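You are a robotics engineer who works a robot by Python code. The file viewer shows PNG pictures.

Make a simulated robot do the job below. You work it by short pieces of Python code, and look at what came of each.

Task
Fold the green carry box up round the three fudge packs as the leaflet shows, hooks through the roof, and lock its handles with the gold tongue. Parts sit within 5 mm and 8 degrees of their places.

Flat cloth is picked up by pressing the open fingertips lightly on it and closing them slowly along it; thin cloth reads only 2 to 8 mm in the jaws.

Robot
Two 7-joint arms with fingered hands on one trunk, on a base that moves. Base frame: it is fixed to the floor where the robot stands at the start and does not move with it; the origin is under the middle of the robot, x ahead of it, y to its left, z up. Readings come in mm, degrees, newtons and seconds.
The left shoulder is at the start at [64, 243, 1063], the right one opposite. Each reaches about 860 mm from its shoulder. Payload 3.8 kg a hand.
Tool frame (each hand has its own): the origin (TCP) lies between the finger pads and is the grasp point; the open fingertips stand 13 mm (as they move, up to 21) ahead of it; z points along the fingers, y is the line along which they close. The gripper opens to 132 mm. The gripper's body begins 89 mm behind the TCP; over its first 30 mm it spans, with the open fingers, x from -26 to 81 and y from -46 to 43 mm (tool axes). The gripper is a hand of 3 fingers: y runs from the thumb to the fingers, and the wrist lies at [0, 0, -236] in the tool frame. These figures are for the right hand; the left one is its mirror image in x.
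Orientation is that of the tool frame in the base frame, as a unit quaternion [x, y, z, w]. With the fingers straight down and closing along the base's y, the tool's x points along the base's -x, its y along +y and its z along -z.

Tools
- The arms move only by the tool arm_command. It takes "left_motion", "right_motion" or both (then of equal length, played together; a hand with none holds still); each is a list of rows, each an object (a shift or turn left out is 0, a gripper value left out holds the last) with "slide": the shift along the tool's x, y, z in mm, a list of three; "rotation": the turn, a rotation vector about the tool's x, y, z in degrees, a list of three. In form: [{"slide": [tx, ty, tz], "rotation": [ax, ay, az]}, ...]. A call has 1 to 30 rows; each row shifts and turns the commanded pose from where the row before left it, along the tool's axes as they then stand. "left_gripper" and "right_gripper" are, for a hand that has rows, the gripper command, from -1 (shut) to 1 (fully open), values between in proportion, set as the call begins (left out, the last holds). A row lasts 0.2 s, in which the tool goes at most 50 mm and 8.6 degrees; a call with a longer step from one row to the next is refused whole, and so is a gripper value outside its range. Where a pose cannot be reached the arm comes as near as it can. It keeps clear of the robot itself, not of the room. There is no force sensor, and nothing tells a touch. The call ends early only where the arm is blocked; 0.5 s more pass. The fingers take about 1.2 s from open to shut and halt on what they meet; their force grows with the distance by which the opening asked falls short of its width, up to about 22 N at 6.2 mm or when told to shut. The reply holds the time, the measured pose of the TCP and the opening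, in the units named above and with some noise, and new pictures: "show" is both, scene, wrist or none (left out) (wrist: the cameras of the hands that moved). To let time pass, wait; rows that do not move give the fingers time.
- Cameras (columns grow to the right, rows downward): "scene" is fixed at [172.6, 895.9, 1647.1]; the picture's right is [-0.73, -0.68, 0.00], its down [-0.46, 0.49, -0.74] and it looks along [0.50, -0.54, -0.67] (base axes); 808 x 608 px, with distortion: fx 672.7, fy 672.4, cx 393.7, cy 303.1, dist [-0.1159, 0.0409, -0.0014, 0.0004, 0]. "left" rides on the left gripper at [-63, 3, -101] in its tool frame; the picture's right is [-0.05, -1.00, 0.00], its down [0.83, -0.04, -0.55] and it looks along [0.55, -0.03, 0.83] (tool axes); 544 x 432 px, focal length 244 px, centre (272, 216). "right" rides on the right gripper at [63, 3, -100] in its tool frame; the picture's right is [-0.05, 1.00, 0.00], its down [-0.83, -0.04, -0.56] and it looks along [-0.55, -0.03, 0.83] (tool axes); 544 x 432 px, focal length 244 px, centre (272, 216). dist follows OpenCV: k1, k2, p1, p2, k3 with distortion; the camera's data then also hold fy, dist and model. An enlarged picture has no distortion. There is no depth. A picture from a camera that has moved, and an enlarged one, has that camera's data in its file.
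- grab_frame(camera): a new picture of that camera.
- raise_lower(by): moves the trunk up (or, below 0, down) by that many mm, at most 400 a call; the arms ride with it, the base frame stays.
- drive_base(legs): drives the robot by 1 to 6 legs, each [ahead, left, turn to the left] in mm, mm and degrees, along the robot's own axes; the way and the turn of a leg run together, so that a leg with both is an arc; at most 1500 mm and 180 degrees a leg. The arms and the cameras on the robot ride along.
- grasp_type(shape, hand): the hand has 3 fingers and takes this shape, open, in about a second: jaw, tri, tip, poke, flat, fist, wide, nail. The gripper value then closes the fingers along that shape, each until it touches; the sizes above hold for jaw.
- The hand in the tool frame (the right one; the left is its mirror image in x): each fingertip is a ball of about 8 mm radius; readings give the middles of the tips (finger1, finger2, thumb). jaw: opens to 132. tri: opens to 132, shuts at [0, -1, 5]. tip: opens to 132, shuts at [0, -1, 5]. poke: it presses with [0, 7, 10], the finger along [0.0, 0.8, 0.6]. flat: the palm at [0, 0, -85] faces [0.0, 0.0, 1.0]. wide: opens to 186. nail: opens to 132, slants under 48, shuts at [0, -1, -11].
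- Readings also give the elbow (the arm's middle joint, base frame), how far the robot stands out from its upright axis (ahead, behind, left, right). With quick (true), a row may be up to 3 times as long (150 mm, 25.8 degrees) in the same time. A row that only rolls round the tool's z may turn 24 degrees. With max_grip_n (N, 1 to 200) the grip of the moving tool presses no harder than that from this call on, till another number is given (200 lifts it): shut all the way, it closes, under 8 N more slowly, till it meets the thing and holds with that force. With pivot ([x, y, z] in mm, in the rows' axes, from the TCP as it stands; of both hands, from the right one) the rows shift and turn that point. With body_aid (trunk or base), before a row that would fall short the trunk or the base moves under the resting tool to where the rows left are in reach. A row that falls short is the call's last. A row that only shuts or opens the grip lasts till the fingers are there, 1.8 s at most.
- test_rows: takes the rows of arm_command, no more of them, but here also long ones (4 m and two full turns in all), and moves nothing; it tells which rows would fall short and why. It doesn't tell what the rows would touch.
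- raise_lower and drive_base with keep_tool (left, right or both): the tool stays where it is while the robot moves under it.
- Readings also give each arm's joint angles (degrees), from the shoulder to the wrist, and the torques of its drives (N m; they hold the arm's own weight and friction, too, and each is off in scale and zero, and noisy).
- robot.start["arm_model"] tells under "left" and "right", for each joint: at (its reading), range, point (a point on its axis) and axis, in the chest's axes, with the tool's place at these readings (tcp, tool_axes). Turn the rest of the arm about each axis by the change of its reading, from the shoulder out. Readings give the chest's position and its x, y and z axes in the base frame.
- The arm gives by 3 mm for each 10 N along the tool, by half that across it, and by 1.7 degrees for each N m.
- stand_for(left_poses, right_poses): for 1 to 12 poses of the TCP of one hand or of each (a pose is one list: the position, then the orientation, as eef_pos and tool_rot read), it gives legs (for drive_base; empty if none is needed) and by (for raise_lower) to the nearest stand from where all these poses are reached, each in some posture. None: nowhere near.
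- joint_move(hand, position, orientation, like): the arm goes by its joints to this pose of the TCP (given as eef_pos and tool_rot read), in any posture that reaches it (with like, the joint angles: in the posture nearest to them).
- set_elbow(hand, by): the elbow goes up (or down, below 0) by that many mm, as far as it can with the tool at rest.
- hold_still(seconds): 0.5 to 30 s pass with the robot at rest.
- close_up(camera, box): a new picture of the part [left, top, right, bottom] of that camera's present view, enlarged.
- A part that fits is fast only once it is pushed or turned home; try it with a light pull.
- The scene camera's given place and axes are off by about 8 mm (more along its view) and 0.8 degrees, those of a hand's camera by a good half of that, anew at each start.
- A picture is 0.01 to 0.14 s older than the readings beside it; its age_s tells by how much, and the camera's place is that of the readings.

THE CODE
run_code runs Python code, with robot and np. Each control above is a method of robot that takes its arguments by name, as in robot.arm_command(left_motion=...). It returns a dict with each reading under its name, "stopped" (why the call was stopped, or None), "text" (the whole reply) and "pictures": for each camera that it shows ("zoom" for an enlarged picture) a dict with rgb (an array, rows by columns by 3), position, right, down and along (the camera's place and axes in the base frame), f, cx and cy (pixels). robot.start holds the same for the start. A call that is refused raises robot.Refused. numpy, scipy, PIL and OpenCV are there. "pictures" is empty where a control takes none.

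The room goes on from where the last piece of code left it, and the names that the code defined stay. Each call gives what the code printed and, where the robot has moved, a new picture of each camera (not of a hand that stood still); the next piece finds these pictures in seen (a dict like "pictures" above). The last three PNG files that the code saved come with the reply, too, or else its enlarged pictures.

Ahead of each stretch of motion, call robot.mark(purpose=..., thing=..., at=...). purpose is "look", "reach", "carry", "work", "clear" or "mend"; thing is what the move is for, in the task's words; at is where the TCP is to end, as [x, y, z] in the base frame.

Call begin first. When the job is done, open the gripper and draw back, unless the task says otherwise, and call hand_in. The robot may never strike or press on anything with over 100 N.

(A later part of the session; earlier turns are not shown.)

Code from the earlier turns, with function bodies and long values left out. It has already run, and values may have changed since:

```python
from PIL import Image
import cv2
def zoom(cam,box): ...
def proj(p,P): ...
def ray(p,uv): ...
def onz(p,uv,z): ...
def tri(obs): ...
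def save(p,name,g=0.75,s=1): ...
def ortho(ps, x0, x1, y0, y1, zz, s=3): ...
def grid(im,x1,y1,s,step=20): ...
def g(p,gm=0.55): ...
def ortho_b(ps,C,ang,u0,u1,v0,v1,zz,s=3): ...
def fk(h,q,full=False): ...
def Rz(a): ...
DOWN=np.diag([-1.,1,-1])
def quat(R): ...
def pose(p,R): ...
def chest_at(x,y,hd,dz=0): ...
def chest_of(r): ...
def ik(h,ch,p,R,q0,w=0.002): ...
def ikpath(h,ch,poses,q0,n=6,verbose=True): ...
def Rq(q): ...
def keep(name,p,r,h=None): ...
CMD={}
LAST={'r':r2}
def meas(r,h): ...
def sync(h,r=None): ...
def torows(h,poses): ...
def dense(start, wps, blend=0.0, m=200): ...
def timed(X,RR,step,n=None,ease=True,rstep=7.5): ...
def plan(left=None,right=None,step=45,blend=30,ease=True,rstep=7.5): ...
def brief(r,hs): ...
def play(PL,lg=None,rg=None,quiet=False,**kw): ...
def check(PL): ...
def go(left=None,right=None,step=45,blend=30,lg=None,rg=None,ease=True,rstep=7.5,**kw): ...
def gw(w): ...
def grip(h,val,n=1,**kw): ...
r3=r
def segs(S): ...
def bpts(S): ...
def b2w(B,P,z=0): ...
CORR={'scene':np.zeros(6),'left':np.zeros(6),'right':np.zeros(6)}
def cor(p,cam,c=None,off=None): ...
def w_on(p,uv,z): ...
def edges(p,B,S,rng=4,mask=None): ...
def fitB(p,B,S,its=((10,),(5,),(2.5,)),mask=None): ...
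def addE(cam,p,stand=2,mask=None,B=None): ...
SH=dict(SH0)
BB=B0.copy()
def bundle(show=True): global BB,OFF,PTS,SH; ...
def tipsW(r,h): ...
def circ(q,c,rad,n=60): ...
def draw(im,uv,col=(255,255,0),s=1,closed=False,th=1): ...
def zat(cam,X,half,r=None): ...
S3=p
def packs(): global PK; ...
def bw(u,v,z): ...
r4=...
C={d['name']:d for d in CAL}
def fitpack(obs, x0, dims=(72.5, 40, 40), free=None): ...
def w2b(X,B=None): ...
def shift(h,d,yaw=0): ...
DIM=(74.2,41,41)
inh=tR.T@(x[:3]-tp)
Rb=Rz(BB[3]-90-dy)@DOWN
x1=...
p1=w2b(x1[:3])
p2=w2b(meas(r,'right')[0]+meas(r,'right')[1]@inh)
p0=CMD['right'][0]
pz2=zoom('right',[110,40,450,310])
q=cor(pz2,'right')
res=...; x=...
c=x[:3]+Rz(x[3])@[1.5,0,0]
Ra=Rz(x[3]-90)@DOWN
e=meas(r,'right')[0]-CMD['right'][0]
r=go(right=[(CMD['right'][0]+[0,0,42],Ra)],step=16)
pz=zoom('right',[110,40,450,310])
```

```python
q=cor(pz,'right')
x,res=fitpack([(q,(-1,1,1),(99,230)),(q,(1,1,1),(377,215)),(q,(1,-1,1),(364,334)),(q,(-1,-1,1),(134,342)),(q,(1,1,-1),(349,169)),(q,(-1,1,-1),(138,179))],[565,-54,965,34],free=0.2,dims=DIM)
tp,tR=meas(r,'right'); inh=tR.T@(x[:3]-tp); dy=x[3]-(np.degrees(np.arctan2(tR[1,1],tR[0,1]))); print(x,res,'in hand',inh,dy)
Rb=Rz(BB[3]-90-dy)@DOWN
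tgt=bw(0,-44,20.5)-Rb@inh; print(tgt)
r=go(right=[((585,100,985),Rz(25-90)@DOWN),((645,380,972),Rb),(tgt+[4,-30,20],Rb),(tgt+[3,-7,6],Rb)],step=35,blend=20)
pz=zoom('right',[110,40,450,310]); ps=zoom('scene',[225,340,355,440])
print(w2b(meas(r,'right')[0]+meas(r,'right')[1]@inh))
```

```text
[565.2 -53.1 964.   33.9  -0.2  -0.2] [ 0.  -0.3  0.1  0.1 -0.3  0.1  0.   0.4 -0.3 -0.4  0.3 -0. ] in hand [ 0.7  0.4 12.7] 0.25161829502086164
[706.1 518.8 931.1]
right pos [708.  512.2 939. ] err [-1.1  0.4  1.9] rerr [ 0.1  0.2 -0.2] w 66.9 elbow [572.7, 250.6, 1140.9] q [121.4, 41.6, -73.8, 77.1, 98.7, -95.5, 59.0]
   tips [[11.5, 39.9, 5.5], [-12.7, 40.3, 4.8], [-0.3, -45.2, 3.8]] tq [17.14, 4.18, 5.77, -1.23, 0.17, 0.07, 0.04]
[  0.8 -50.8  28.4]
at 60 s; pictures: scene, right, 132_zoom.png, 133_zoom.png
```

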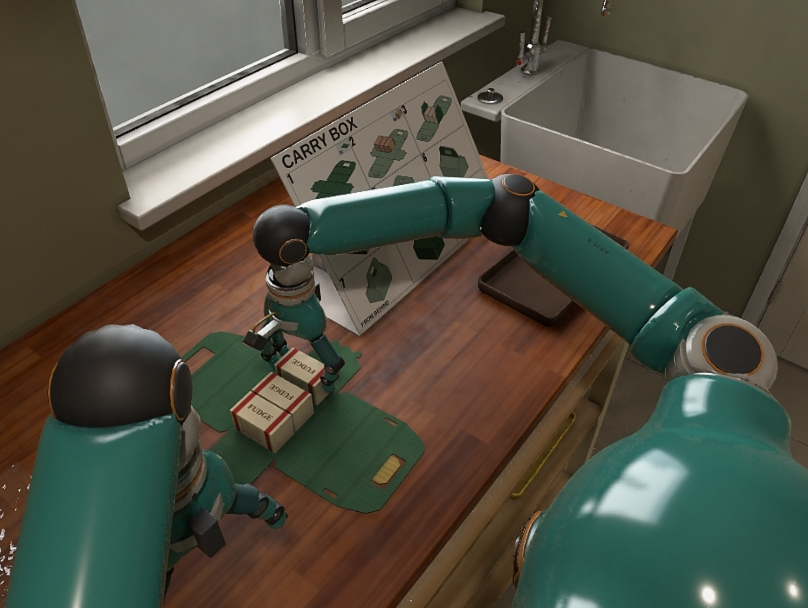

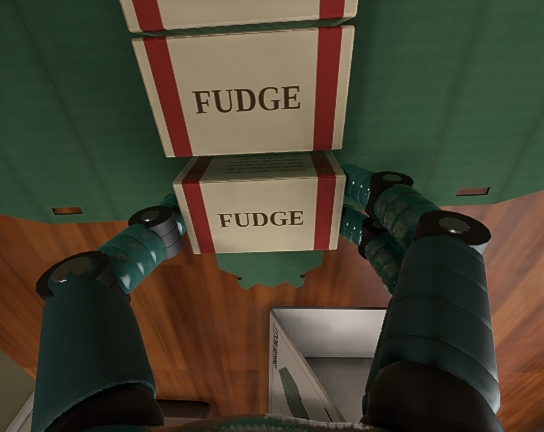

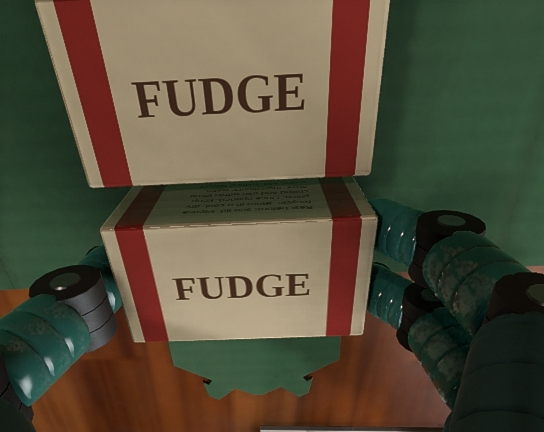

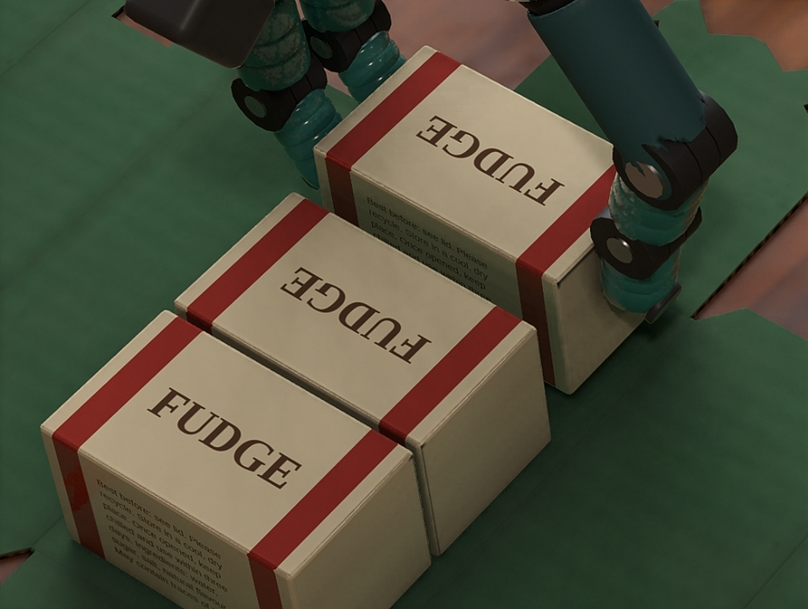

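```python
r=go(right=[shift('right',(-0.2,5.5,-4.5)),shift('right',(-0.2,8.0,-6.8))],step=3.5,blend=0)
print(w2b(meas(r,'right')[0]+meas(r,'right')[1]@inh))
ps=zoom('scene',[225,340,355,440])
```

```text
right pos [707.4 519.3 932.9] err [-0.2 -0.4  2.6] rerr [ 0.1  0.1 -0.3] w 66.7 elbow [571.7, 253.0, 1136.5] q [121.1, 40.6, -74.0, 76.8, 98.2, -95.0, 59.6]
   tips [[11.5, 39.9, 5.5], [-12.7, 40.3, 4.8], [-0.3, -45.2, 3.8]] tq [15.75, 2.92, 4.94, -1.01, 0.24, 0.44, 0.0]
[  1.4 -43.7  22.3]
at 61 s; pictures: scene, right, 136_zoom.png
```

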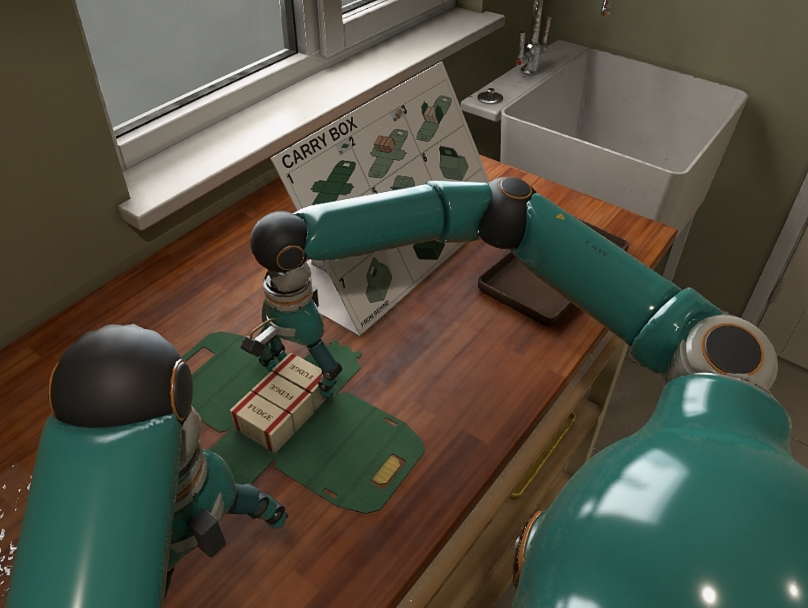

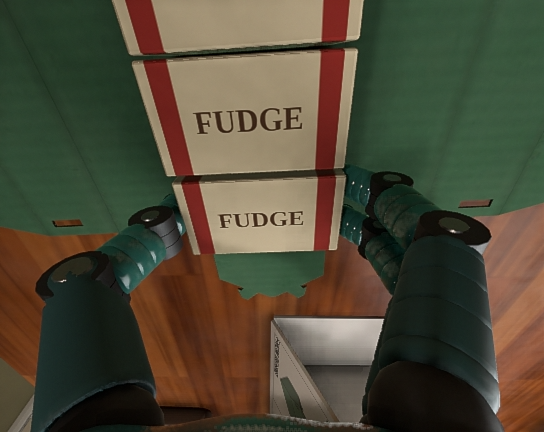

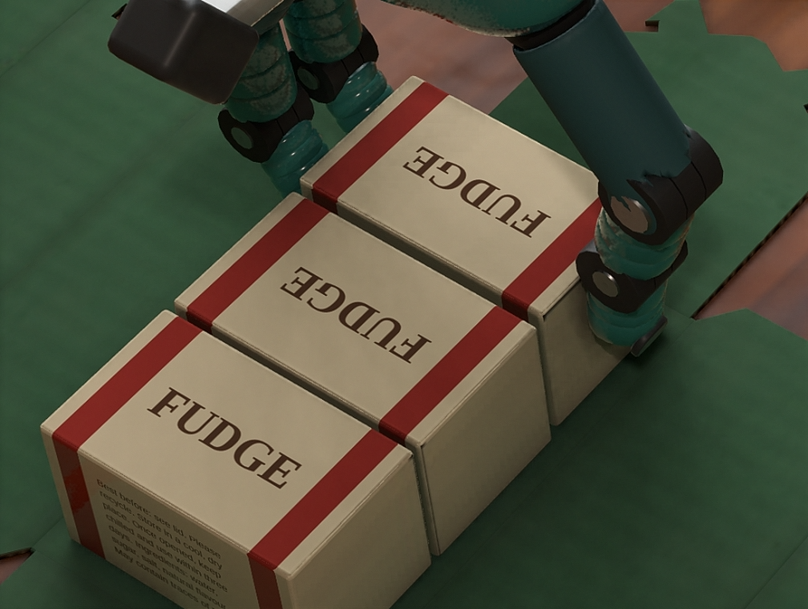

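```python
qs=cor(ps,'scene')
for uv in [(39,428),(168,309),(414,452),(287,577),(174,301),(298,192),(537,327),(417,446),(300,181),(416,74),(537,316)]: print(uv,w2b(onz(qs,uv,BB[2]+41)))
for uv in [(431,565),(438,557),(551,440),(557,427),(690,319),(32,552)]: print(uv,w2b(onz(qs,uv,BB[2])))
```

```text
(39, 428) [36.8 62.1 41. ]
(168, 309) [36.4 20.9 41. ]
(414, 452) [-37.   21.1  41. ]
(287, 577) [-36.1  61.9  41. ]
(174, 301) [36.9 18.3 41. ]
(298, 192) [ 35.3 -22.4  41. ]
(537, 327) [-37.2 -21.6  41. ]
(417, 446) [-36.5  19.4  41. ]
(300, 181) [ 37.2 -25.2  41. ]
(416, 74) [ 36.8 -66.7  41. ]
(537, 316) [-35.2 -24.1  41. ]
(431, 565) [-36.6  21.6   0. ]
(438, 557) [-36.5  19.    0. ]
(551, 440) [-37.  -21.3  -0. ]
(557, 427) [-35.7 -25.1   0. ]
(690, 319) [-41.9 -68.3   0. ]
(32, 552) [41.7 69.3  0. ]
at 61 s; pictures: none, as the robot has not moved
```

```python
r=go(right=[shift('right',(-0.5,2.0,1.2)),shift('right',(-0.6,3.6,1.2))],step=2,blend=0)
ps=zoom('scene',[225,340,355,440])
```

```text
right pos [705.2 521.7 932.8] err [-1.2 -1.4  1.3] rerr [ 0.1  0.1 -0.3] w 66.7 elbow [570.6, 258.5, 1136.0] q [121.2, 40.2, -73.9, 76.6, 98.2, -95.1, 59.8]
   tips [[11.5, 39.9, 5.5], [-12.7, 40.3, 4.8], [-0.3, -45.2, 3.8]] tq [15.82, 2.15, 5.35, -0.8, 0.43, 0.58, 0.07]
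at 61 s; pictures: scene, right, 139_zoom.png
```

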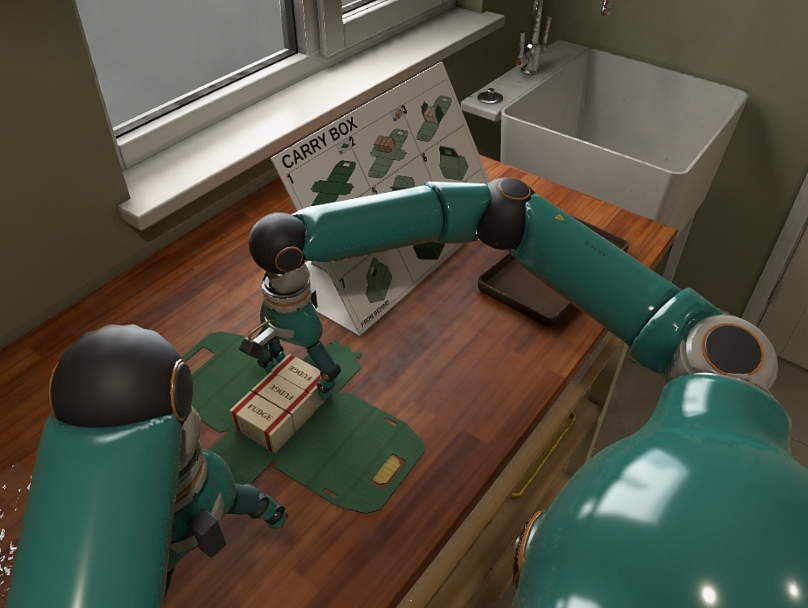

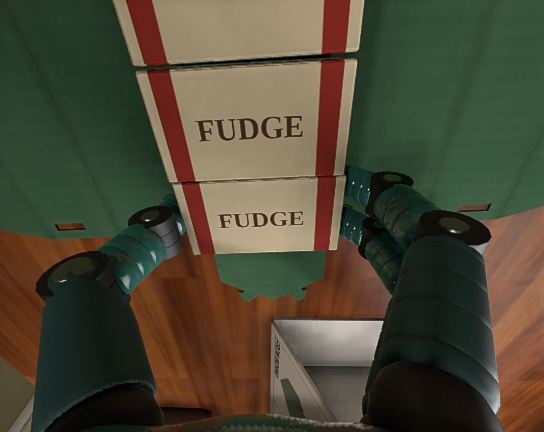

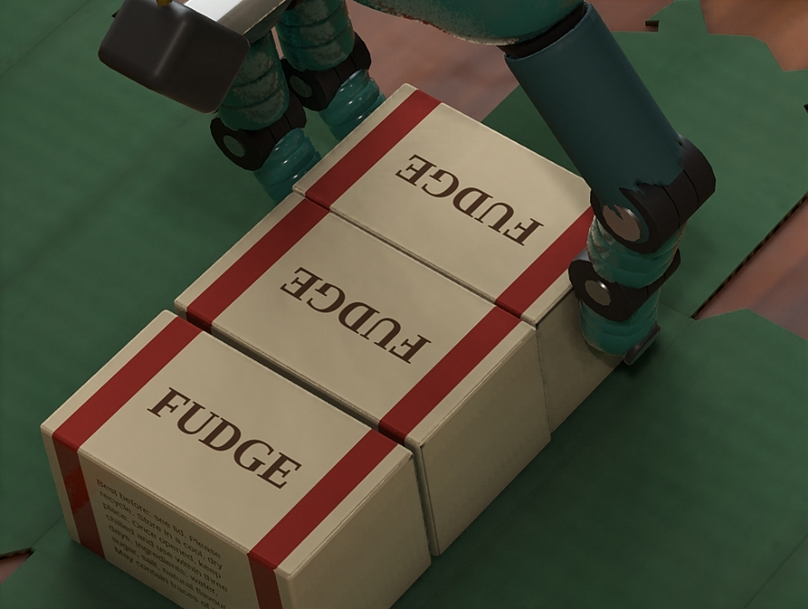

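```python
def sideview(p,cam,r,h,x,y0=-90,y1=90,z0=-110,z1=25,s=6):
    tp,tR=meas(r,h); ys=np.arange(y0,y1,1/s); zs_=np.arange(z0,z1,1/s); Zg,Yg=np.meshgrid(zs_,ys,indexing='ij')
    P=tp+np.stack([np.full(Yg.size,x),Yg.ravel(),Zg.ravel()],1)@tR.T
    uv=proj(cor(p,cam),P).astype(np.float32).reshape(Yg.shape+(2,)); im=cv2.remap(g(p),uv[...,0],uv[...,1],cv2.INTER_CUBIC); ov=im.copy()
    for y in range(int(y0//10*10),int(y1),10):
        c=int((y-y0)*s); cv2.line(ov,(c,0),(c,im.shape[0]),(255,255,255),1); cv2.putText(im,str(y),(c+2,12),0,0.4,(255,255,0),1);cv2.putText(ov,str(y),(c+2,12),0,0.4,(255,255,0),1)
    for z_ in range(int(z0//10*10),int(z1),10):
        c=int((z_-z0)*s); cv2.line(ov,(0,c),(im.shape[1],c),(255,255,255),1); cv2.putText(im,str(z_),(2,c-2),0,0.4,(255,255,0),1);cv2.putText(ov,str(z_),(2,c-2),0,0.4,(255,255,0),1)
    im=cv2.addWeighted(im,0.75,ov,0.25,0)
    for t in r[h+'_fingertips']: cv2.circle(im,(int((t[1]-y0)*s),int((t[2]-z0)*s)),8*s,(255,0,0),1)
    return im
a=sideview(S3,'scene',r3,'right',21,0,90,-110,25,7); b=sideview(S3,'scene',r3,'right',10,-90,0,-110,25,7)
Image.fromarray(np.hstack([b,a])).save('a.png')
a=sideview(S3,'scene',r3,'right',17,45,80,-25,20,18); b=sideview(S3,'scene',r3,'right',5,-80,-45,-25,20,18)
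Image.fromarray(np.hstack([b,a])).save('b.png')
a=sideview(C['s4']['p'],'scene',r4,'right',21,0,90,-110,25,7); b=sideview(C['s4']['p'],'scene',r4,'right',10,-90,0,-110,25,7)
Image.fromarray(np.hstack([b,a])).save('c.png')
```

```text
at 61 s; pictures: a.png, b.png, c.png
```

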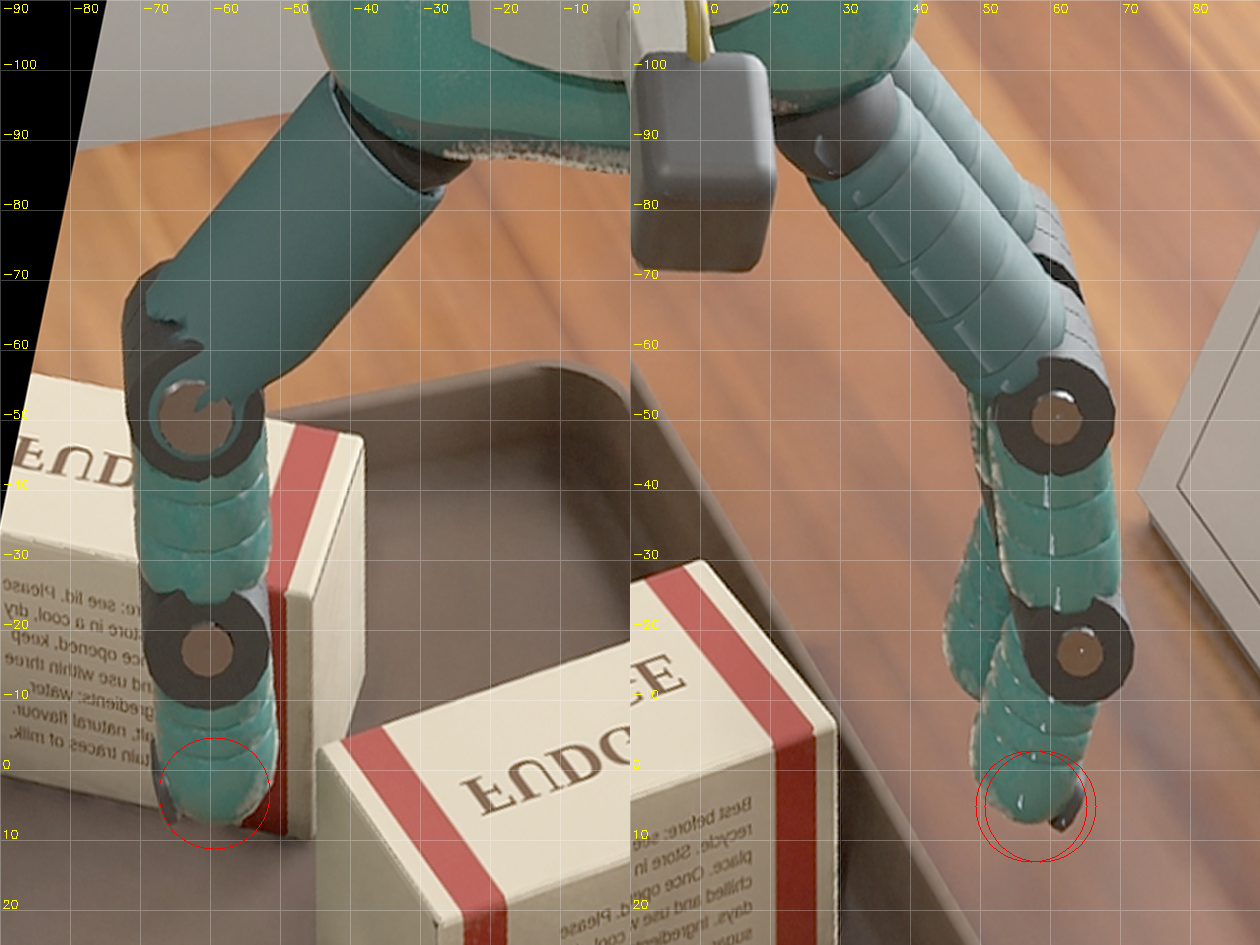

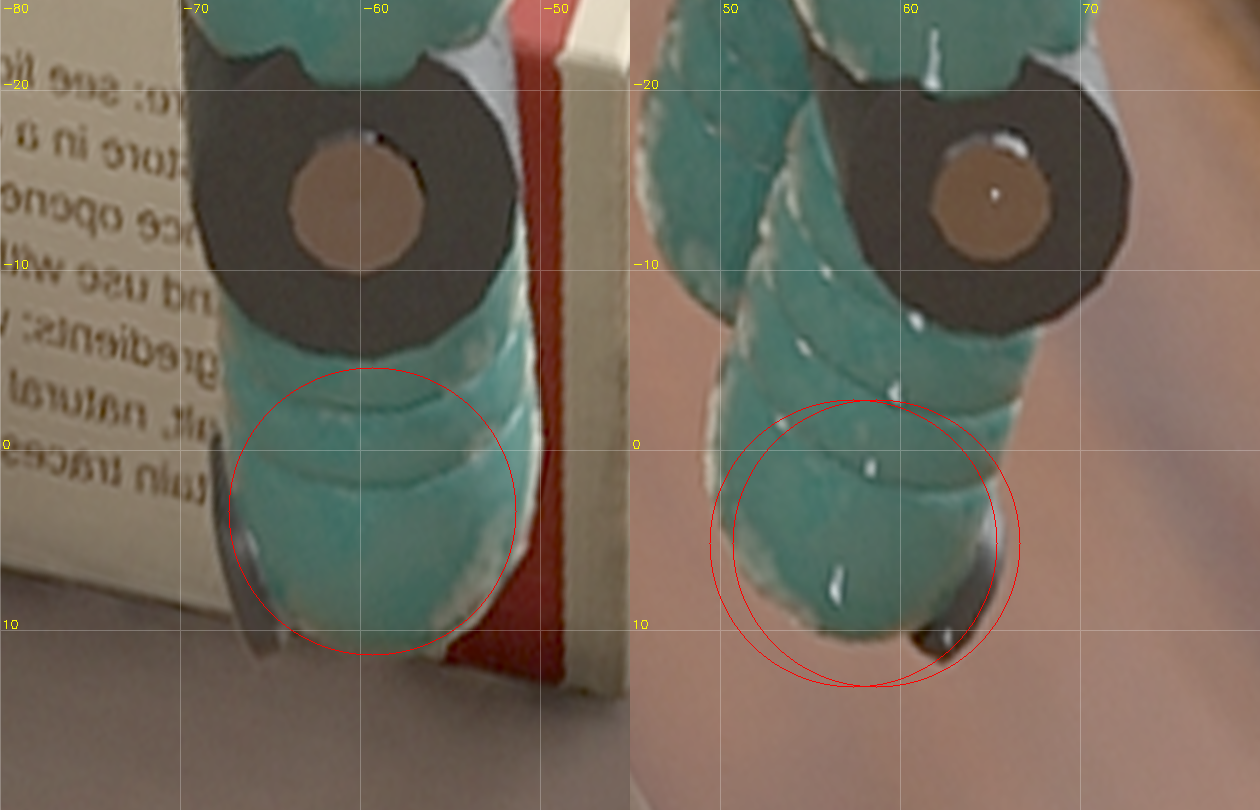

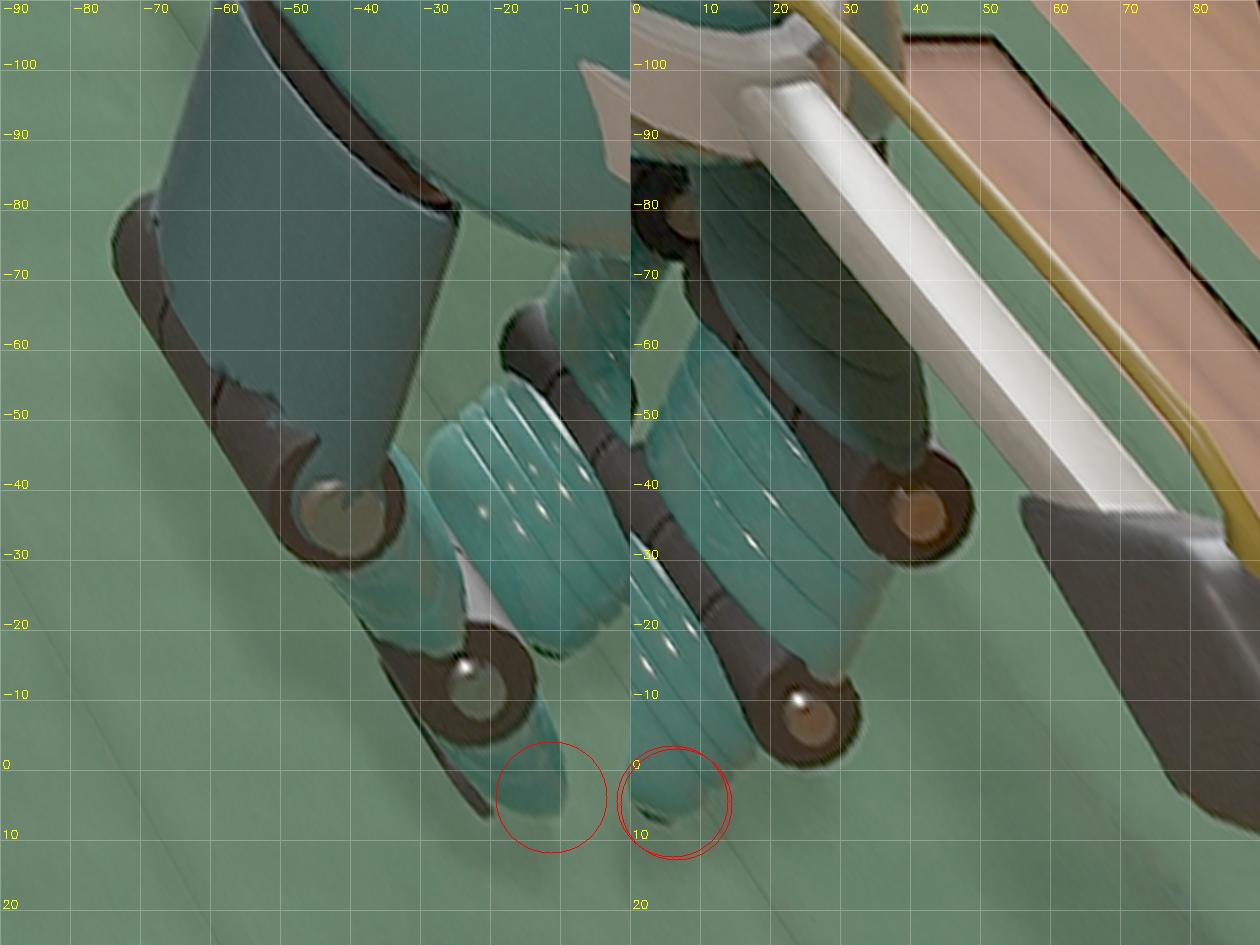

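```python
def RB(): return Rz(BB[3])
def ori(az,tilt,B=None):
    # tool y (thumb->fingers) points along azimuth az of the box frame (0=+u, 90=+v); hand leans back by tilt so that z points down and along az
    a=np.radians(az);t=np.radians(tilt); d=np.array([np.cos(a),np.sin(a),0]); up=np.array([0,0,1.])
    z=d*np.sin(t)-up*np.cos(t); y=d*np.cos(t)+up*np.sin(t)
    return RB()@np.stack([np.cross(y,z),y,z],1)
def tcp_for(pt_box,R,off): return bw(*pt_box)-R@np.array(off,float)
NAIL=np.array([0,-21,14.5])
RL=ori(-90,30); pL=tcp_for((0,160,10),RL,NAIL); print(pL)
ch=chest_of(LAST['r'])
for mid in (0,180):
    print(mid)
    ikpath('left',ch,[((560,810,1050),ori(mid,0)),(pL+[0,20,30],RL),(pL,RL),(tcp_for((0,72,75),RL,NAIL),RL)],LAST['r']['left_joint angles'])
print(LAST['r']['text'])
```

```text
[675.5 710.1 931. ]
0
left [ 560.  810. 1050.] q [-11. 135.  57. 100. 127. -91.  47.] err 0.0 max 0.0 elbow [ 310.  972. 1261.]
left [675.5 730.1 961. ] q [-45. 142.  74.  83. 140. -65. -60.] err 0.0 max 0.0 elbow [ 382.  962. 1194.]
left [675.5 710.1 931. ] q [-48. 144.  73.  86. 139. -60. -59.] err 0.0 max 0.0 elbow [ 392.  956. 1187.]
left [689.6 623.2 996. ] q [-51. 146.  90.  90. 128. -60. -42.] err 26.3 max 26.3 elbow [ 402.  945. 1186.]
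180
left [ 560.  810. 1050.] q [ 20. 146.  -1.  99. 163. -70. 171.] err 99.2 max 99.2 elbow [ 255.  935. 1320.]
left [675.5 730.1 961. ] q [-65. 146.  72.  52. 163. -79. 171.] err 352.6 max 352.6 elbow [ 406.  961. 1128.]
left [675.5 710.1 931. ] q [-65. 112.  61. 137. 163.  22. 171.] err 329.4 max 331.9 elbow [ 239. 1052. 1153.]
left [689.6 623.2 996. ] q [-65. 125.  69. 139. 163.  36. 171.] err 361.3 max 361.3 elbow [ 308. 1029. 1148.]
time_s: 61.4
left_eef_pos: [448.6, 816.6, 1134.7]
left_tool_rot: [-0.044, 0.999, -0.001, 0.0]
left_gripper_width: 132.1
left_shape: jaw
left_fingertips: [[-12.1, 74.3, 4.8], [11.9, 73.2, 5.0], [0.0, -74.8, 3.7]]
left_joint angles: [15.7, 125.5, 52.4, 109.0, 136.4, -108.4, 141.3]
left_joint torques: [5.39, 7.92, 4.46, -3.17, -0.06, 0.01, -0.01]
left_elbow: [243.3, 1003.0, 1256.0]
right_eef_pos: [705.2, 521.7, 932.8]
right_tool_rot: [0.652, 0.758, 0.0, -0.001]
right_gripper_width: 66.7
right_shape: jaw
right_fingertips: [[11.5, 39.9, 5.5], [-12.7, 40.3, 4.8], [-0.3, -45.2, 3.8]]
right_joint angles: [121.2, 40.2, -73.9, 76.6, 98.2, -95.1, 59.8]
right_joint torques: [15.82, 2.15, 5.35, -0.8, 0.43, 0.58, 0.07]
right_elbow: [570.6, 258.5, 1136.0]
right joints allow a turn about the tool's z of: [110.0, -230.0]
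trunk travel left (down, up): [-374.0, 108.0]
robot x, y, heading: [146.3, 499.2, 4.8]
stands out: [632.0, 280.0, 568.0, 344.0]
chest position: [184.8, 503.9, 1075.3]
chest axes: [[0.8906, 0.0765, -0.4483], [-0.0854, 0.9963, 0.0002], [0.4466, 0.0381, 0.8939]]
at 61 s; pictures: none, as the robot has not moved
```

```python
qr=LAST['r']['right_joint angles']
print(fk('right',qr)[0],fk('left',qr)[0]); print(np.round(fk('right',qr)[1],2).tolist(),np.round(fk('left',qr)[1],2).tolist())
p1=pL+[-15,45,85]
for q0 in ([120,70,-80,90,100,-70,-100],[120,70,-80,90,100,-70,100],[100,60,-60,90,100,-60,0]):
    q,e,el=ik('left',ch,p1,RL,q0,0.02); print(np.round(q),round(e,1),el)
    if e<1:
        ikpath('left',ch,[(pL,RL),(tcp_for((0,72,75),RL,NAIL),RL),(bw(100,100,30),RL),(bw(-150,100,30),RL)],q)
        qa=np.array(LAST['r']['left_joint angles'])
        for t in np.linspace(0,1,9):
            P,A,pts=fk('left',qa+(q-qa)*t,True); print('   ',ch[1]@P+ch[0],ch[1]@A[:,2],ch[1]@pts[3]+ch[0])
```

```text
[529.5 -27.4 105.4] [529.3  27.3 105.3]
[[-0.06, 0.89, 0.45], [1.0, 0.07, 0.0], [-0.03, 0.45, -0.89]] [[0.06, 0.89, 0.45], [1.0, -0.07, -0.0], [0.03, 0.45, -0.89]]
[123.  84. -81.  93. 129. -77. -50.] 0.0 [ 376.2 1003.1 1178.7]
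left [675.5 710.1 931. ] q [116.  78. -84.  97. 124. -64. -48.] err 0.0 max 0.0 elbow [ 407.  990. 1153.]
left [689.6 623.2 996. ] q [126.  67. -83.  92. 124. -67. -37.] err 0.0 max 0.0 elbow [ 449.  939. 1181.]
left [782.1 677.6 927.9] q [117.  57. -83.  64. 126. -72. -58.] err 0.0 max 0.0 elbow [ 486.  906. 1132.]
left [535.3 637.7 927.9] q [121.  86. -86. 132. 113. -52. -19.] err 0.0 max 0.0 elbow [ 367. 1011. 1172.]
    [ 448.9  817.2 1134.1] [-0.  0. -1.] [ 243.9 1002.2 1256.4]
    [ 467.6  842.3 1127.8] [ 0.1 -0.1 -1. ] [ 228.  1021.  1233.6]
    [ 490.2  860.  1115.1] [ 0.1 -0.3 -1. ] [ 224.9 1036.8 1206.5]
    [ 517.4  866.4 1097.5] [ 0.1 -0.4 -0.9] [ 234.6 1047.8 1179.8]
    [ 548.3  859.3 1077.6] [ 0.1 -0.5 -0.9] [ 255.7 1052.6 1158.1]
    [ 580.3  839.5 1058. ] [ 0.1 -0.5 -0.8] [ 284.9 1050.3 1145.2]
    [ 610.7  810.9 1040.6] [ 0.1 -0.6 -0.8] [ 318.1 1040.8 1143.8]
    [ 637.3  780.  1026.2] [ 0.1 -0.6 -0.8] [ 350.1 1024.7 1155.2]
    [ 660.5  755.1 1015.9] [ 0.1 -0.5 -0.9] [ 376.2 1003.1 1178.7]
[104.  81. -54.  93. 120. -85. -44.] 0.0 [ 390.1 1006.9 1131.6]
left [675.5 710.1 931. ] q [ 98.  75. -58.  96. 113. -74. -42.] err 0.0 max 0.0 elbow [ 412.  995. 1097.]
left [689.6 623.2 996. ] q [110.  63. -59.  92. 112. -79. -30.] err 0.0 max 0.0 elbow [ 463.  941. 1122.]
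left [782.1 677.6 927.9] q [106.  55. -61.  64. 110. -80. -53.] err 0.0 max 0.0 elbow [ 490.  907. 1088.]
left [535.3 637.7 927.9] q [ 98.  83. -57. 131. 107. -63. -15.] err 0.0 max 0.0 elbow [ 376. 1018. 1116.]
    [ 448.9  817.2 1134.1] [-0.  0. -1.] [ 243.9 1002.2 1256.4]
    [ 467.3  844.5 1129.6] [ 0.1 -0.1 -1. ] [ 229.9 1021.8 1231.7]
    [ 488.6  865.3 1118.4] [ 0.1 -0.2 -1. ] [ 227.2 1038.1 1203. ]
    [ 514.1  875.9 1101.7] [ 0.1 -0.3 -0.9] [ 236.2 1049.5 1173.9]
    [ 543.6  873.7 1081.8] [ 0.2 -0.4 -0.9] [ 256.1 1054.9 1148.1]
    [ 575.5  857.9 1061.6] [ 0.2 -0.5 -0.9] [ 284.7 1053.5 1128.9]
    [ 607.1  830.1 1043.2] [ 0.1 -0.5 -0.8] [ 319.  1044.9 1118.8]
    [ 635.9  794.  1027.8] [ 0.1 -0.5 -0.8] [ 355.4 1029.1 1119.6]
    [ 660.5  755.1 1016. ] [ 0.1 -0.5 -0.9] [ 390.1 1006.9 1131.6]
[101.  79. -49.  92. 118. -87. -43.] 0.0 [ 394.  1006.1 1120.2]
left [675.5 710.1 931. ] q [ 95.  73. -53.  96. 111. -77. -41.] err 0.0 max 0.0 elbow [ 414.  994. 1084.]
left [689.6 623.2 996. ] q [107.  62. -54.  92. 109. -81. -29.] err 0.0 max 0.0 elbow [ 467.  939. 1109.]
left [782.1 677.6 927.9] q [104.  54. -57.  64. 107. -83. -52.] err 0.0 max 0.0 elbow [ 491.  905. 1079.]
left [535.3 637.7 927.9] q [ 93.  81. -51. 131. 106. -66. -14.] err 0.0 max 0.0 elbow [ 379. 1018. 1101.]
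    [ 448.9  817.2 1134.1] [-0.  0. -1.] [ 243.9 1002.2 1256.4]
    [ 467.1  845.3 1130. ] [ 0.1 -0.1 -1. ] [ 230.2 1022.3 1230.9]
    [ 488.2  867.  1119. ] [ 0.1 -0.2 -1. ] [ 227.7 1038.8 1201.3]
    [ 513.3  878.4 1102.3] [ 0.2 -0.3 -0.9] [ 236.8 1050.3 1171.3]
    [ 542.6  877.  1082.3] [ 0.2 -0.4 -0.9] [ 256.8 1055.7 1144.3]
    [ 574.4  861.8 1061.8] [ 0.2 -0.5 -0.9] [ 285.6 1054.2 1123.6]
    [ 606.3  833.9 1043.2] [ 0.1 -0.5 -0.8] [ 320.4 1045.3 1111.8]
    [ 635.6  796.7 1027.8] [ 0.1 -0.5 -0.8] [ 357.8 1029.1 1110.5]
    [ 660.5  755.1 1015.9] [ 0.1 -0.5 -0.9] [ 394.  1006.1 1120.2]
at 61 s; pictures: none, as the robot has not moved
```

```python
robot.mark(purpose='reach',thing='left gable of the carry box',at=list(pL))
r=robot.joint_move(hand='left',position=[float(v) for v in p1],orientation=[float(v) for v in quat(RL)],like=[115,82,-70,93,125,-80,-48]); LAST['r']=r
print(r['stopped']); CMD['left']=(p1,RL); brief(r,['left','right'])
r5=r; keep('l5',zoom('left',[0,0,544,432]),r,'left')
```

```text
None
left pos [ 659.9  755.9 1016.3] err [-0.6  0.8  0.3] rerr [-0.1 -0.  -0. ] w 132.1 elbow [385.2, 1007.8, 1147.9] q [110.3, 82.6, -62.9, 93.0, 123.7, -82.2, -46.4]
   tips [[-12.1, 74.3, 4.8], [11.9, 73.2, 5.0], [0.0, -74.8, 3.7]] tq [12.05, 4.03, 6.59, -0.68, 0.22, 0.28, 0.02]
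right pos [706.3 522.  932.7] err [-0.1 -1.1  1.2] rerr [ 0.1  0.1 -0.2] w 66.6 elbow [573.1, 255.2, 1140.6] q [122.4, 40.4, -75.4, 76.6, 99.4, -94.2, 59.7]
   tips [[11.5, 39.9, 5.5], [-12.7, 40.3, 4.8], [-0.3, -45.2, 3.8]] tq [14.31, 3.48, 4.7, -1.44, 0.18, 0.15, 0.03]
at 66 s; pictures: scene, left, 142_zoom.png
```

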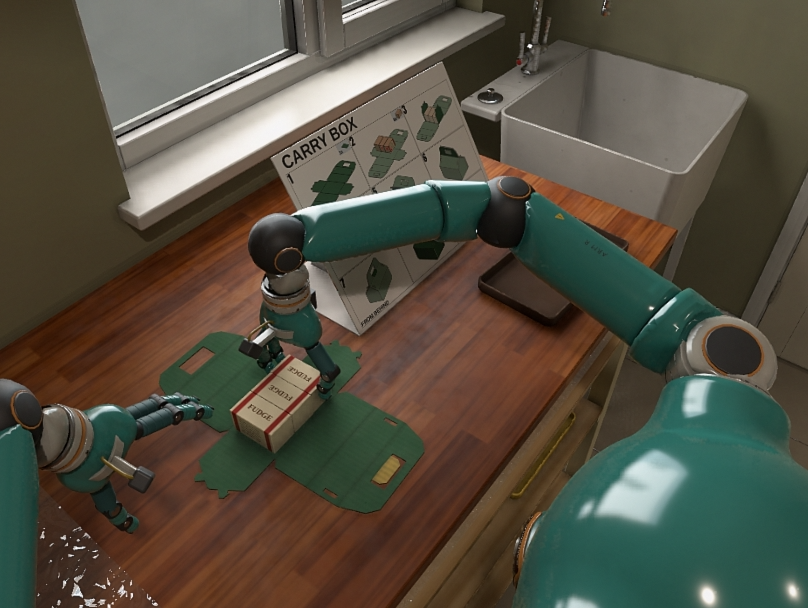

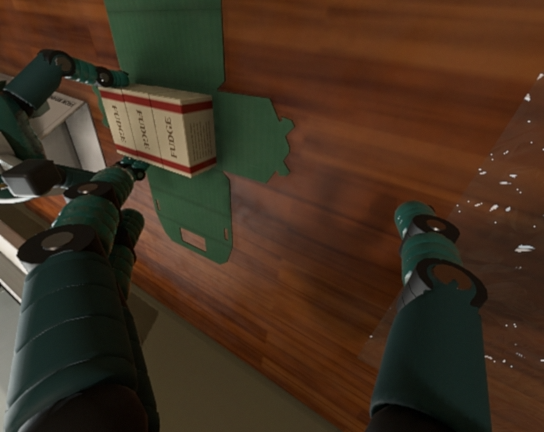

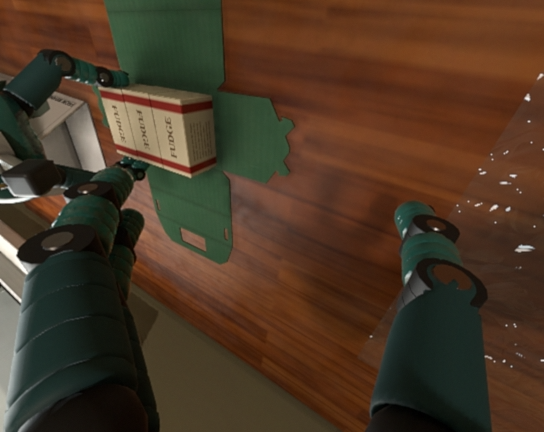

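```python
p=keep('l5z',zoom('left',[80,0,420,270]),r5,'left')
print(addE('left',p,2,mask=lambda P:P[1]>50 or P[0]>140 or P[0]<-70))
r=go(left=[(pL+[0,8,25],RL),(pL,RL)],step=25,blend=15,lg=gw(22))
r6=r
p=keep('l6',zoom('left',[0,0,544,432]),r,'left')
pl=zoom('left',[200,120,380,263]); ps=zoom('scene',[150,440,260,523])
```

```text
(array([702.1, 558.7, 897.9,  10. ]), 118, np.float64(0.6798787082388884))
left pos [677.1 710.8 931.5] err [1.6 0.7 0.5] rerr [ 0.  -0.1 -0.1] w 36.5 elbow [411.3, 996.0, 1115.5] q [106.6, 77.1, -68.6, 96.7, 118.1, -70.5, -44.0]
   tips [[-11.3, 22.6, 6.3], [12.5, 21.7, 6.5], [-0.4, -33.2, 4.6]] tq [12.69, 4.92, 6.96, -0.24, 0.28, 0.41, -0.05]
at 68 s; pictures: scene, left, 146_zoom.png, 147_zoom.png, 148_zoom.png
```

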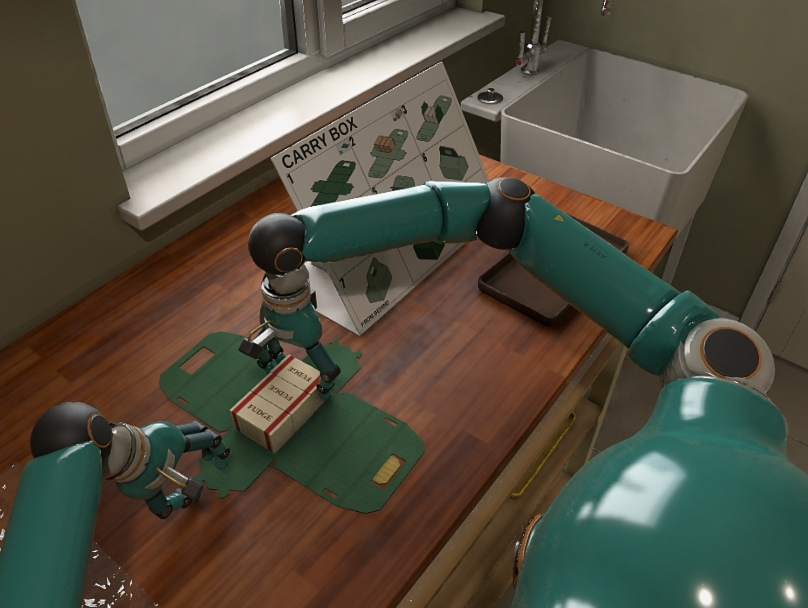

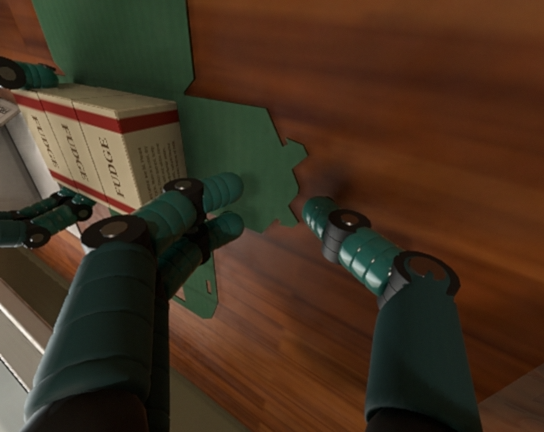

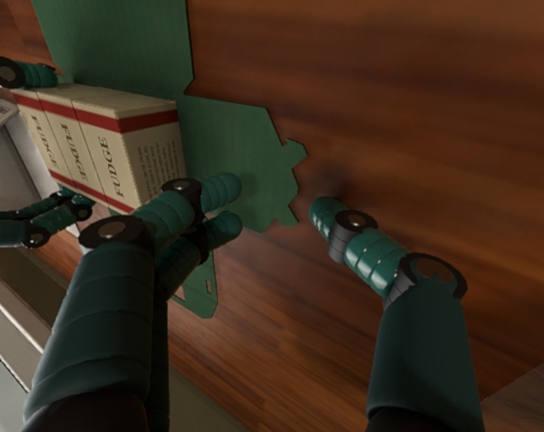

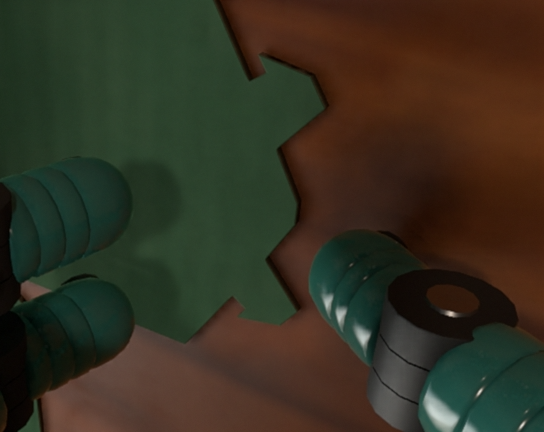

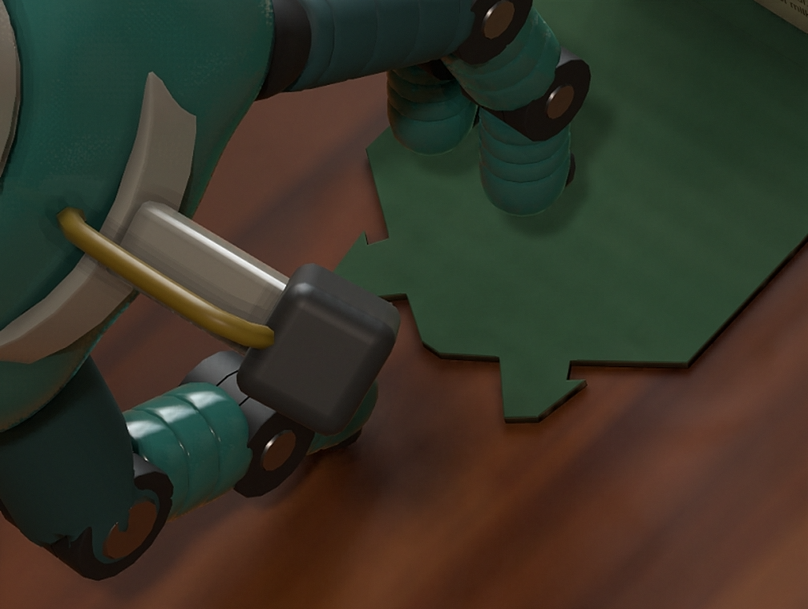

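```python
def rest(hs=('left','right'),s=0.5):
    r=robot.hold_still(seconds=s); LAST['r']=r; brief(r,hs); return r
r6=rest(['left'])
p=keep('l6',zoom('left',[0,0,420,333]),r6,'left')
print(addE('left',p,2,mask=lambda P:(P[1]>70 and P[0]<20) or P[0]<-70))
bundle(False); print(BB,{k:np.round(v,2).tolist() for k,v in CORR.items()})
print(fitB(cor(p,'left'),BB,SH,mask=lambda P:(P[1]>70 and P[0]<20) or P[0]<-70))
pl=zoom('left',[200,120,380,263]); ps=zoom('scene',[150,440,260,523])
T=tipsW(r6,'left'); print([w2b(t) for t in T])
im=g(pl).copy()
for t in T: draw(im,circ(cor(pl,'left'),t,8))
Image.fromarray(im).save('a.png')
im=g(ps).copy()
for t in T: draw(im,circ(cor(ps,'scene'),t,8))
Image.fromarray(im).save('b.png')
```

```text
left pos [676.9 710.6 931.4] err [1.4 0.5 0.4] rerr [-0.1  0.1 -0.1] w 21.7 elbow [410.1, 994.4, 1115.9] q [106.5, 77.2, -68.5, 96.8, 118.2, -70.4, -44.0]
   tips [[-12.3, 15.5, 4.2], [11.8, 14.8, 4.0], [-0.6, -16.1, 1.9]] tq [12.85, 5.68, 7.12, -0.47, 0.31, 0.34, -0.01]
(array([700.3, 557.9, 897.9,  10.7]), 25, np.float64(0.21102202153018368))
[698.1 562.2 899.7   9.2] {'scene': [2.74, -10.01, 9.17, -0.31, -0.46, 0.04], 'left': [2.12, -2.55, -2.35, 0.32, 0.11, -0.24], 'right': [3.3, 0.89, -5.0, 0.5, 0.03, -0.12]}
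(array([698.4, 560.4, 899.7,   9.8]), 25, np.float64(0.12056574669262687))
[array([ -9.5, 134.4,  35.9]), array([ 14.6, 135. ,  35.7]), array([  2.3, 162.8,  22. ])]
at 68 s; pictures: scene, left, a.png, b.png
```

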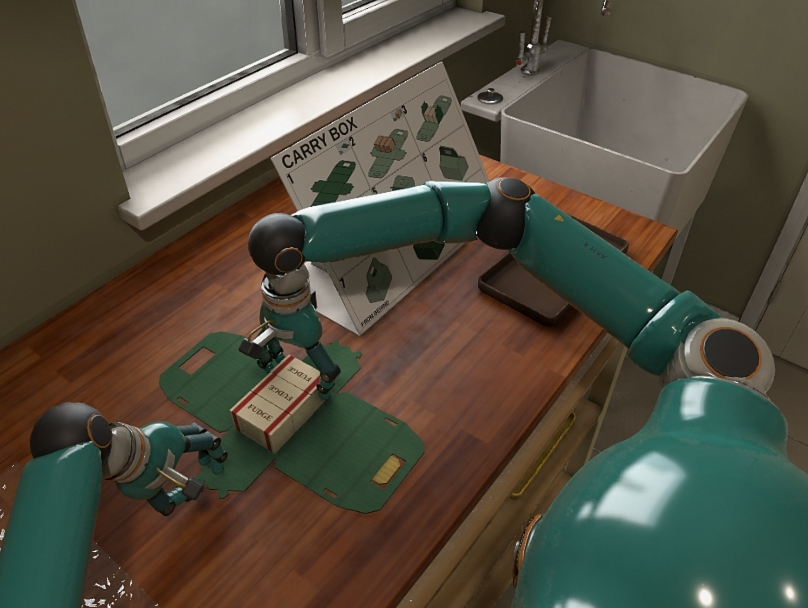

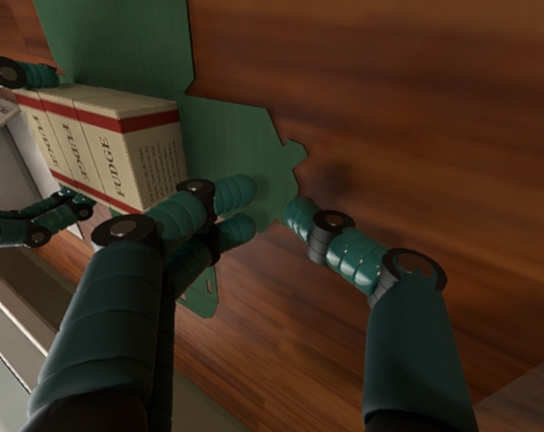

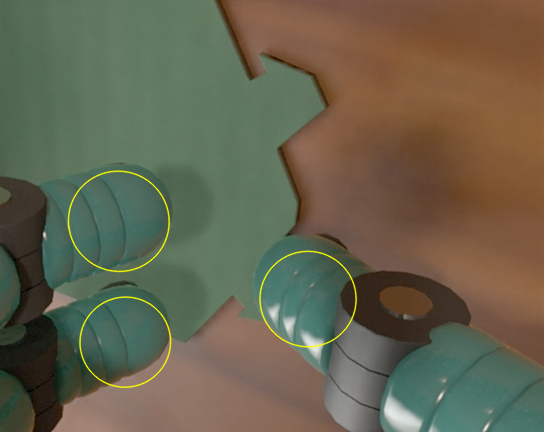

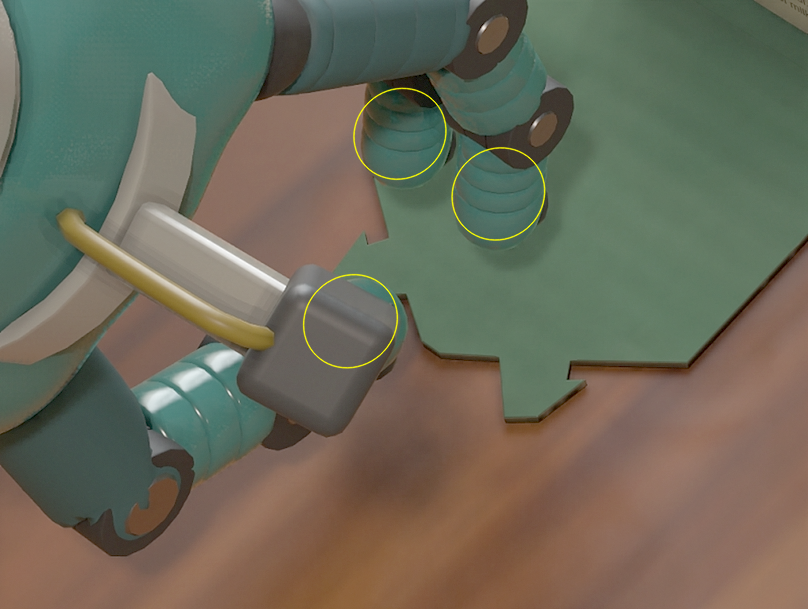

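```python
robot.mark(purpose='work',thing='left gable of the carry box',at=list(tcp_for((0,72,75),RL,NAIL)))
r=go(left=[shift('left',(0,0,-13))],step=4,blend=0)
print([w2b(t) for t in tipsW(r,'left')])
pl=zoom('left',[220,140,360,251]); ps=zoom('scene',[170,455,250,515])
```

```text
left pos [674.9 711.5 921.4] err [-0.6  1.4  3.4] rerr [-0.1 -0.   0.1] w 22.3 elbow [408.9, 995.8, 1111.1] q [105.2, 77.2, -68.6, 97.2, 117.5, -69.3, -44.3]
   tips [[-12.6, 19.8, 5.4], [12.2, 19.3, 4.9], [-0.2, -18.2, 3.2]] tq [10.88, 4.01, 5.29, 0.05, -0.01, 0.35, -0.01]
[array([-11.6, 131.2,  27. ]), array([ 13.2, 131.9,  27.2]), array([  0.8, 165.2,   9.8])]
at 70 s; pictures: scene, left, 156_zoom.png, 157_zoom.png
```

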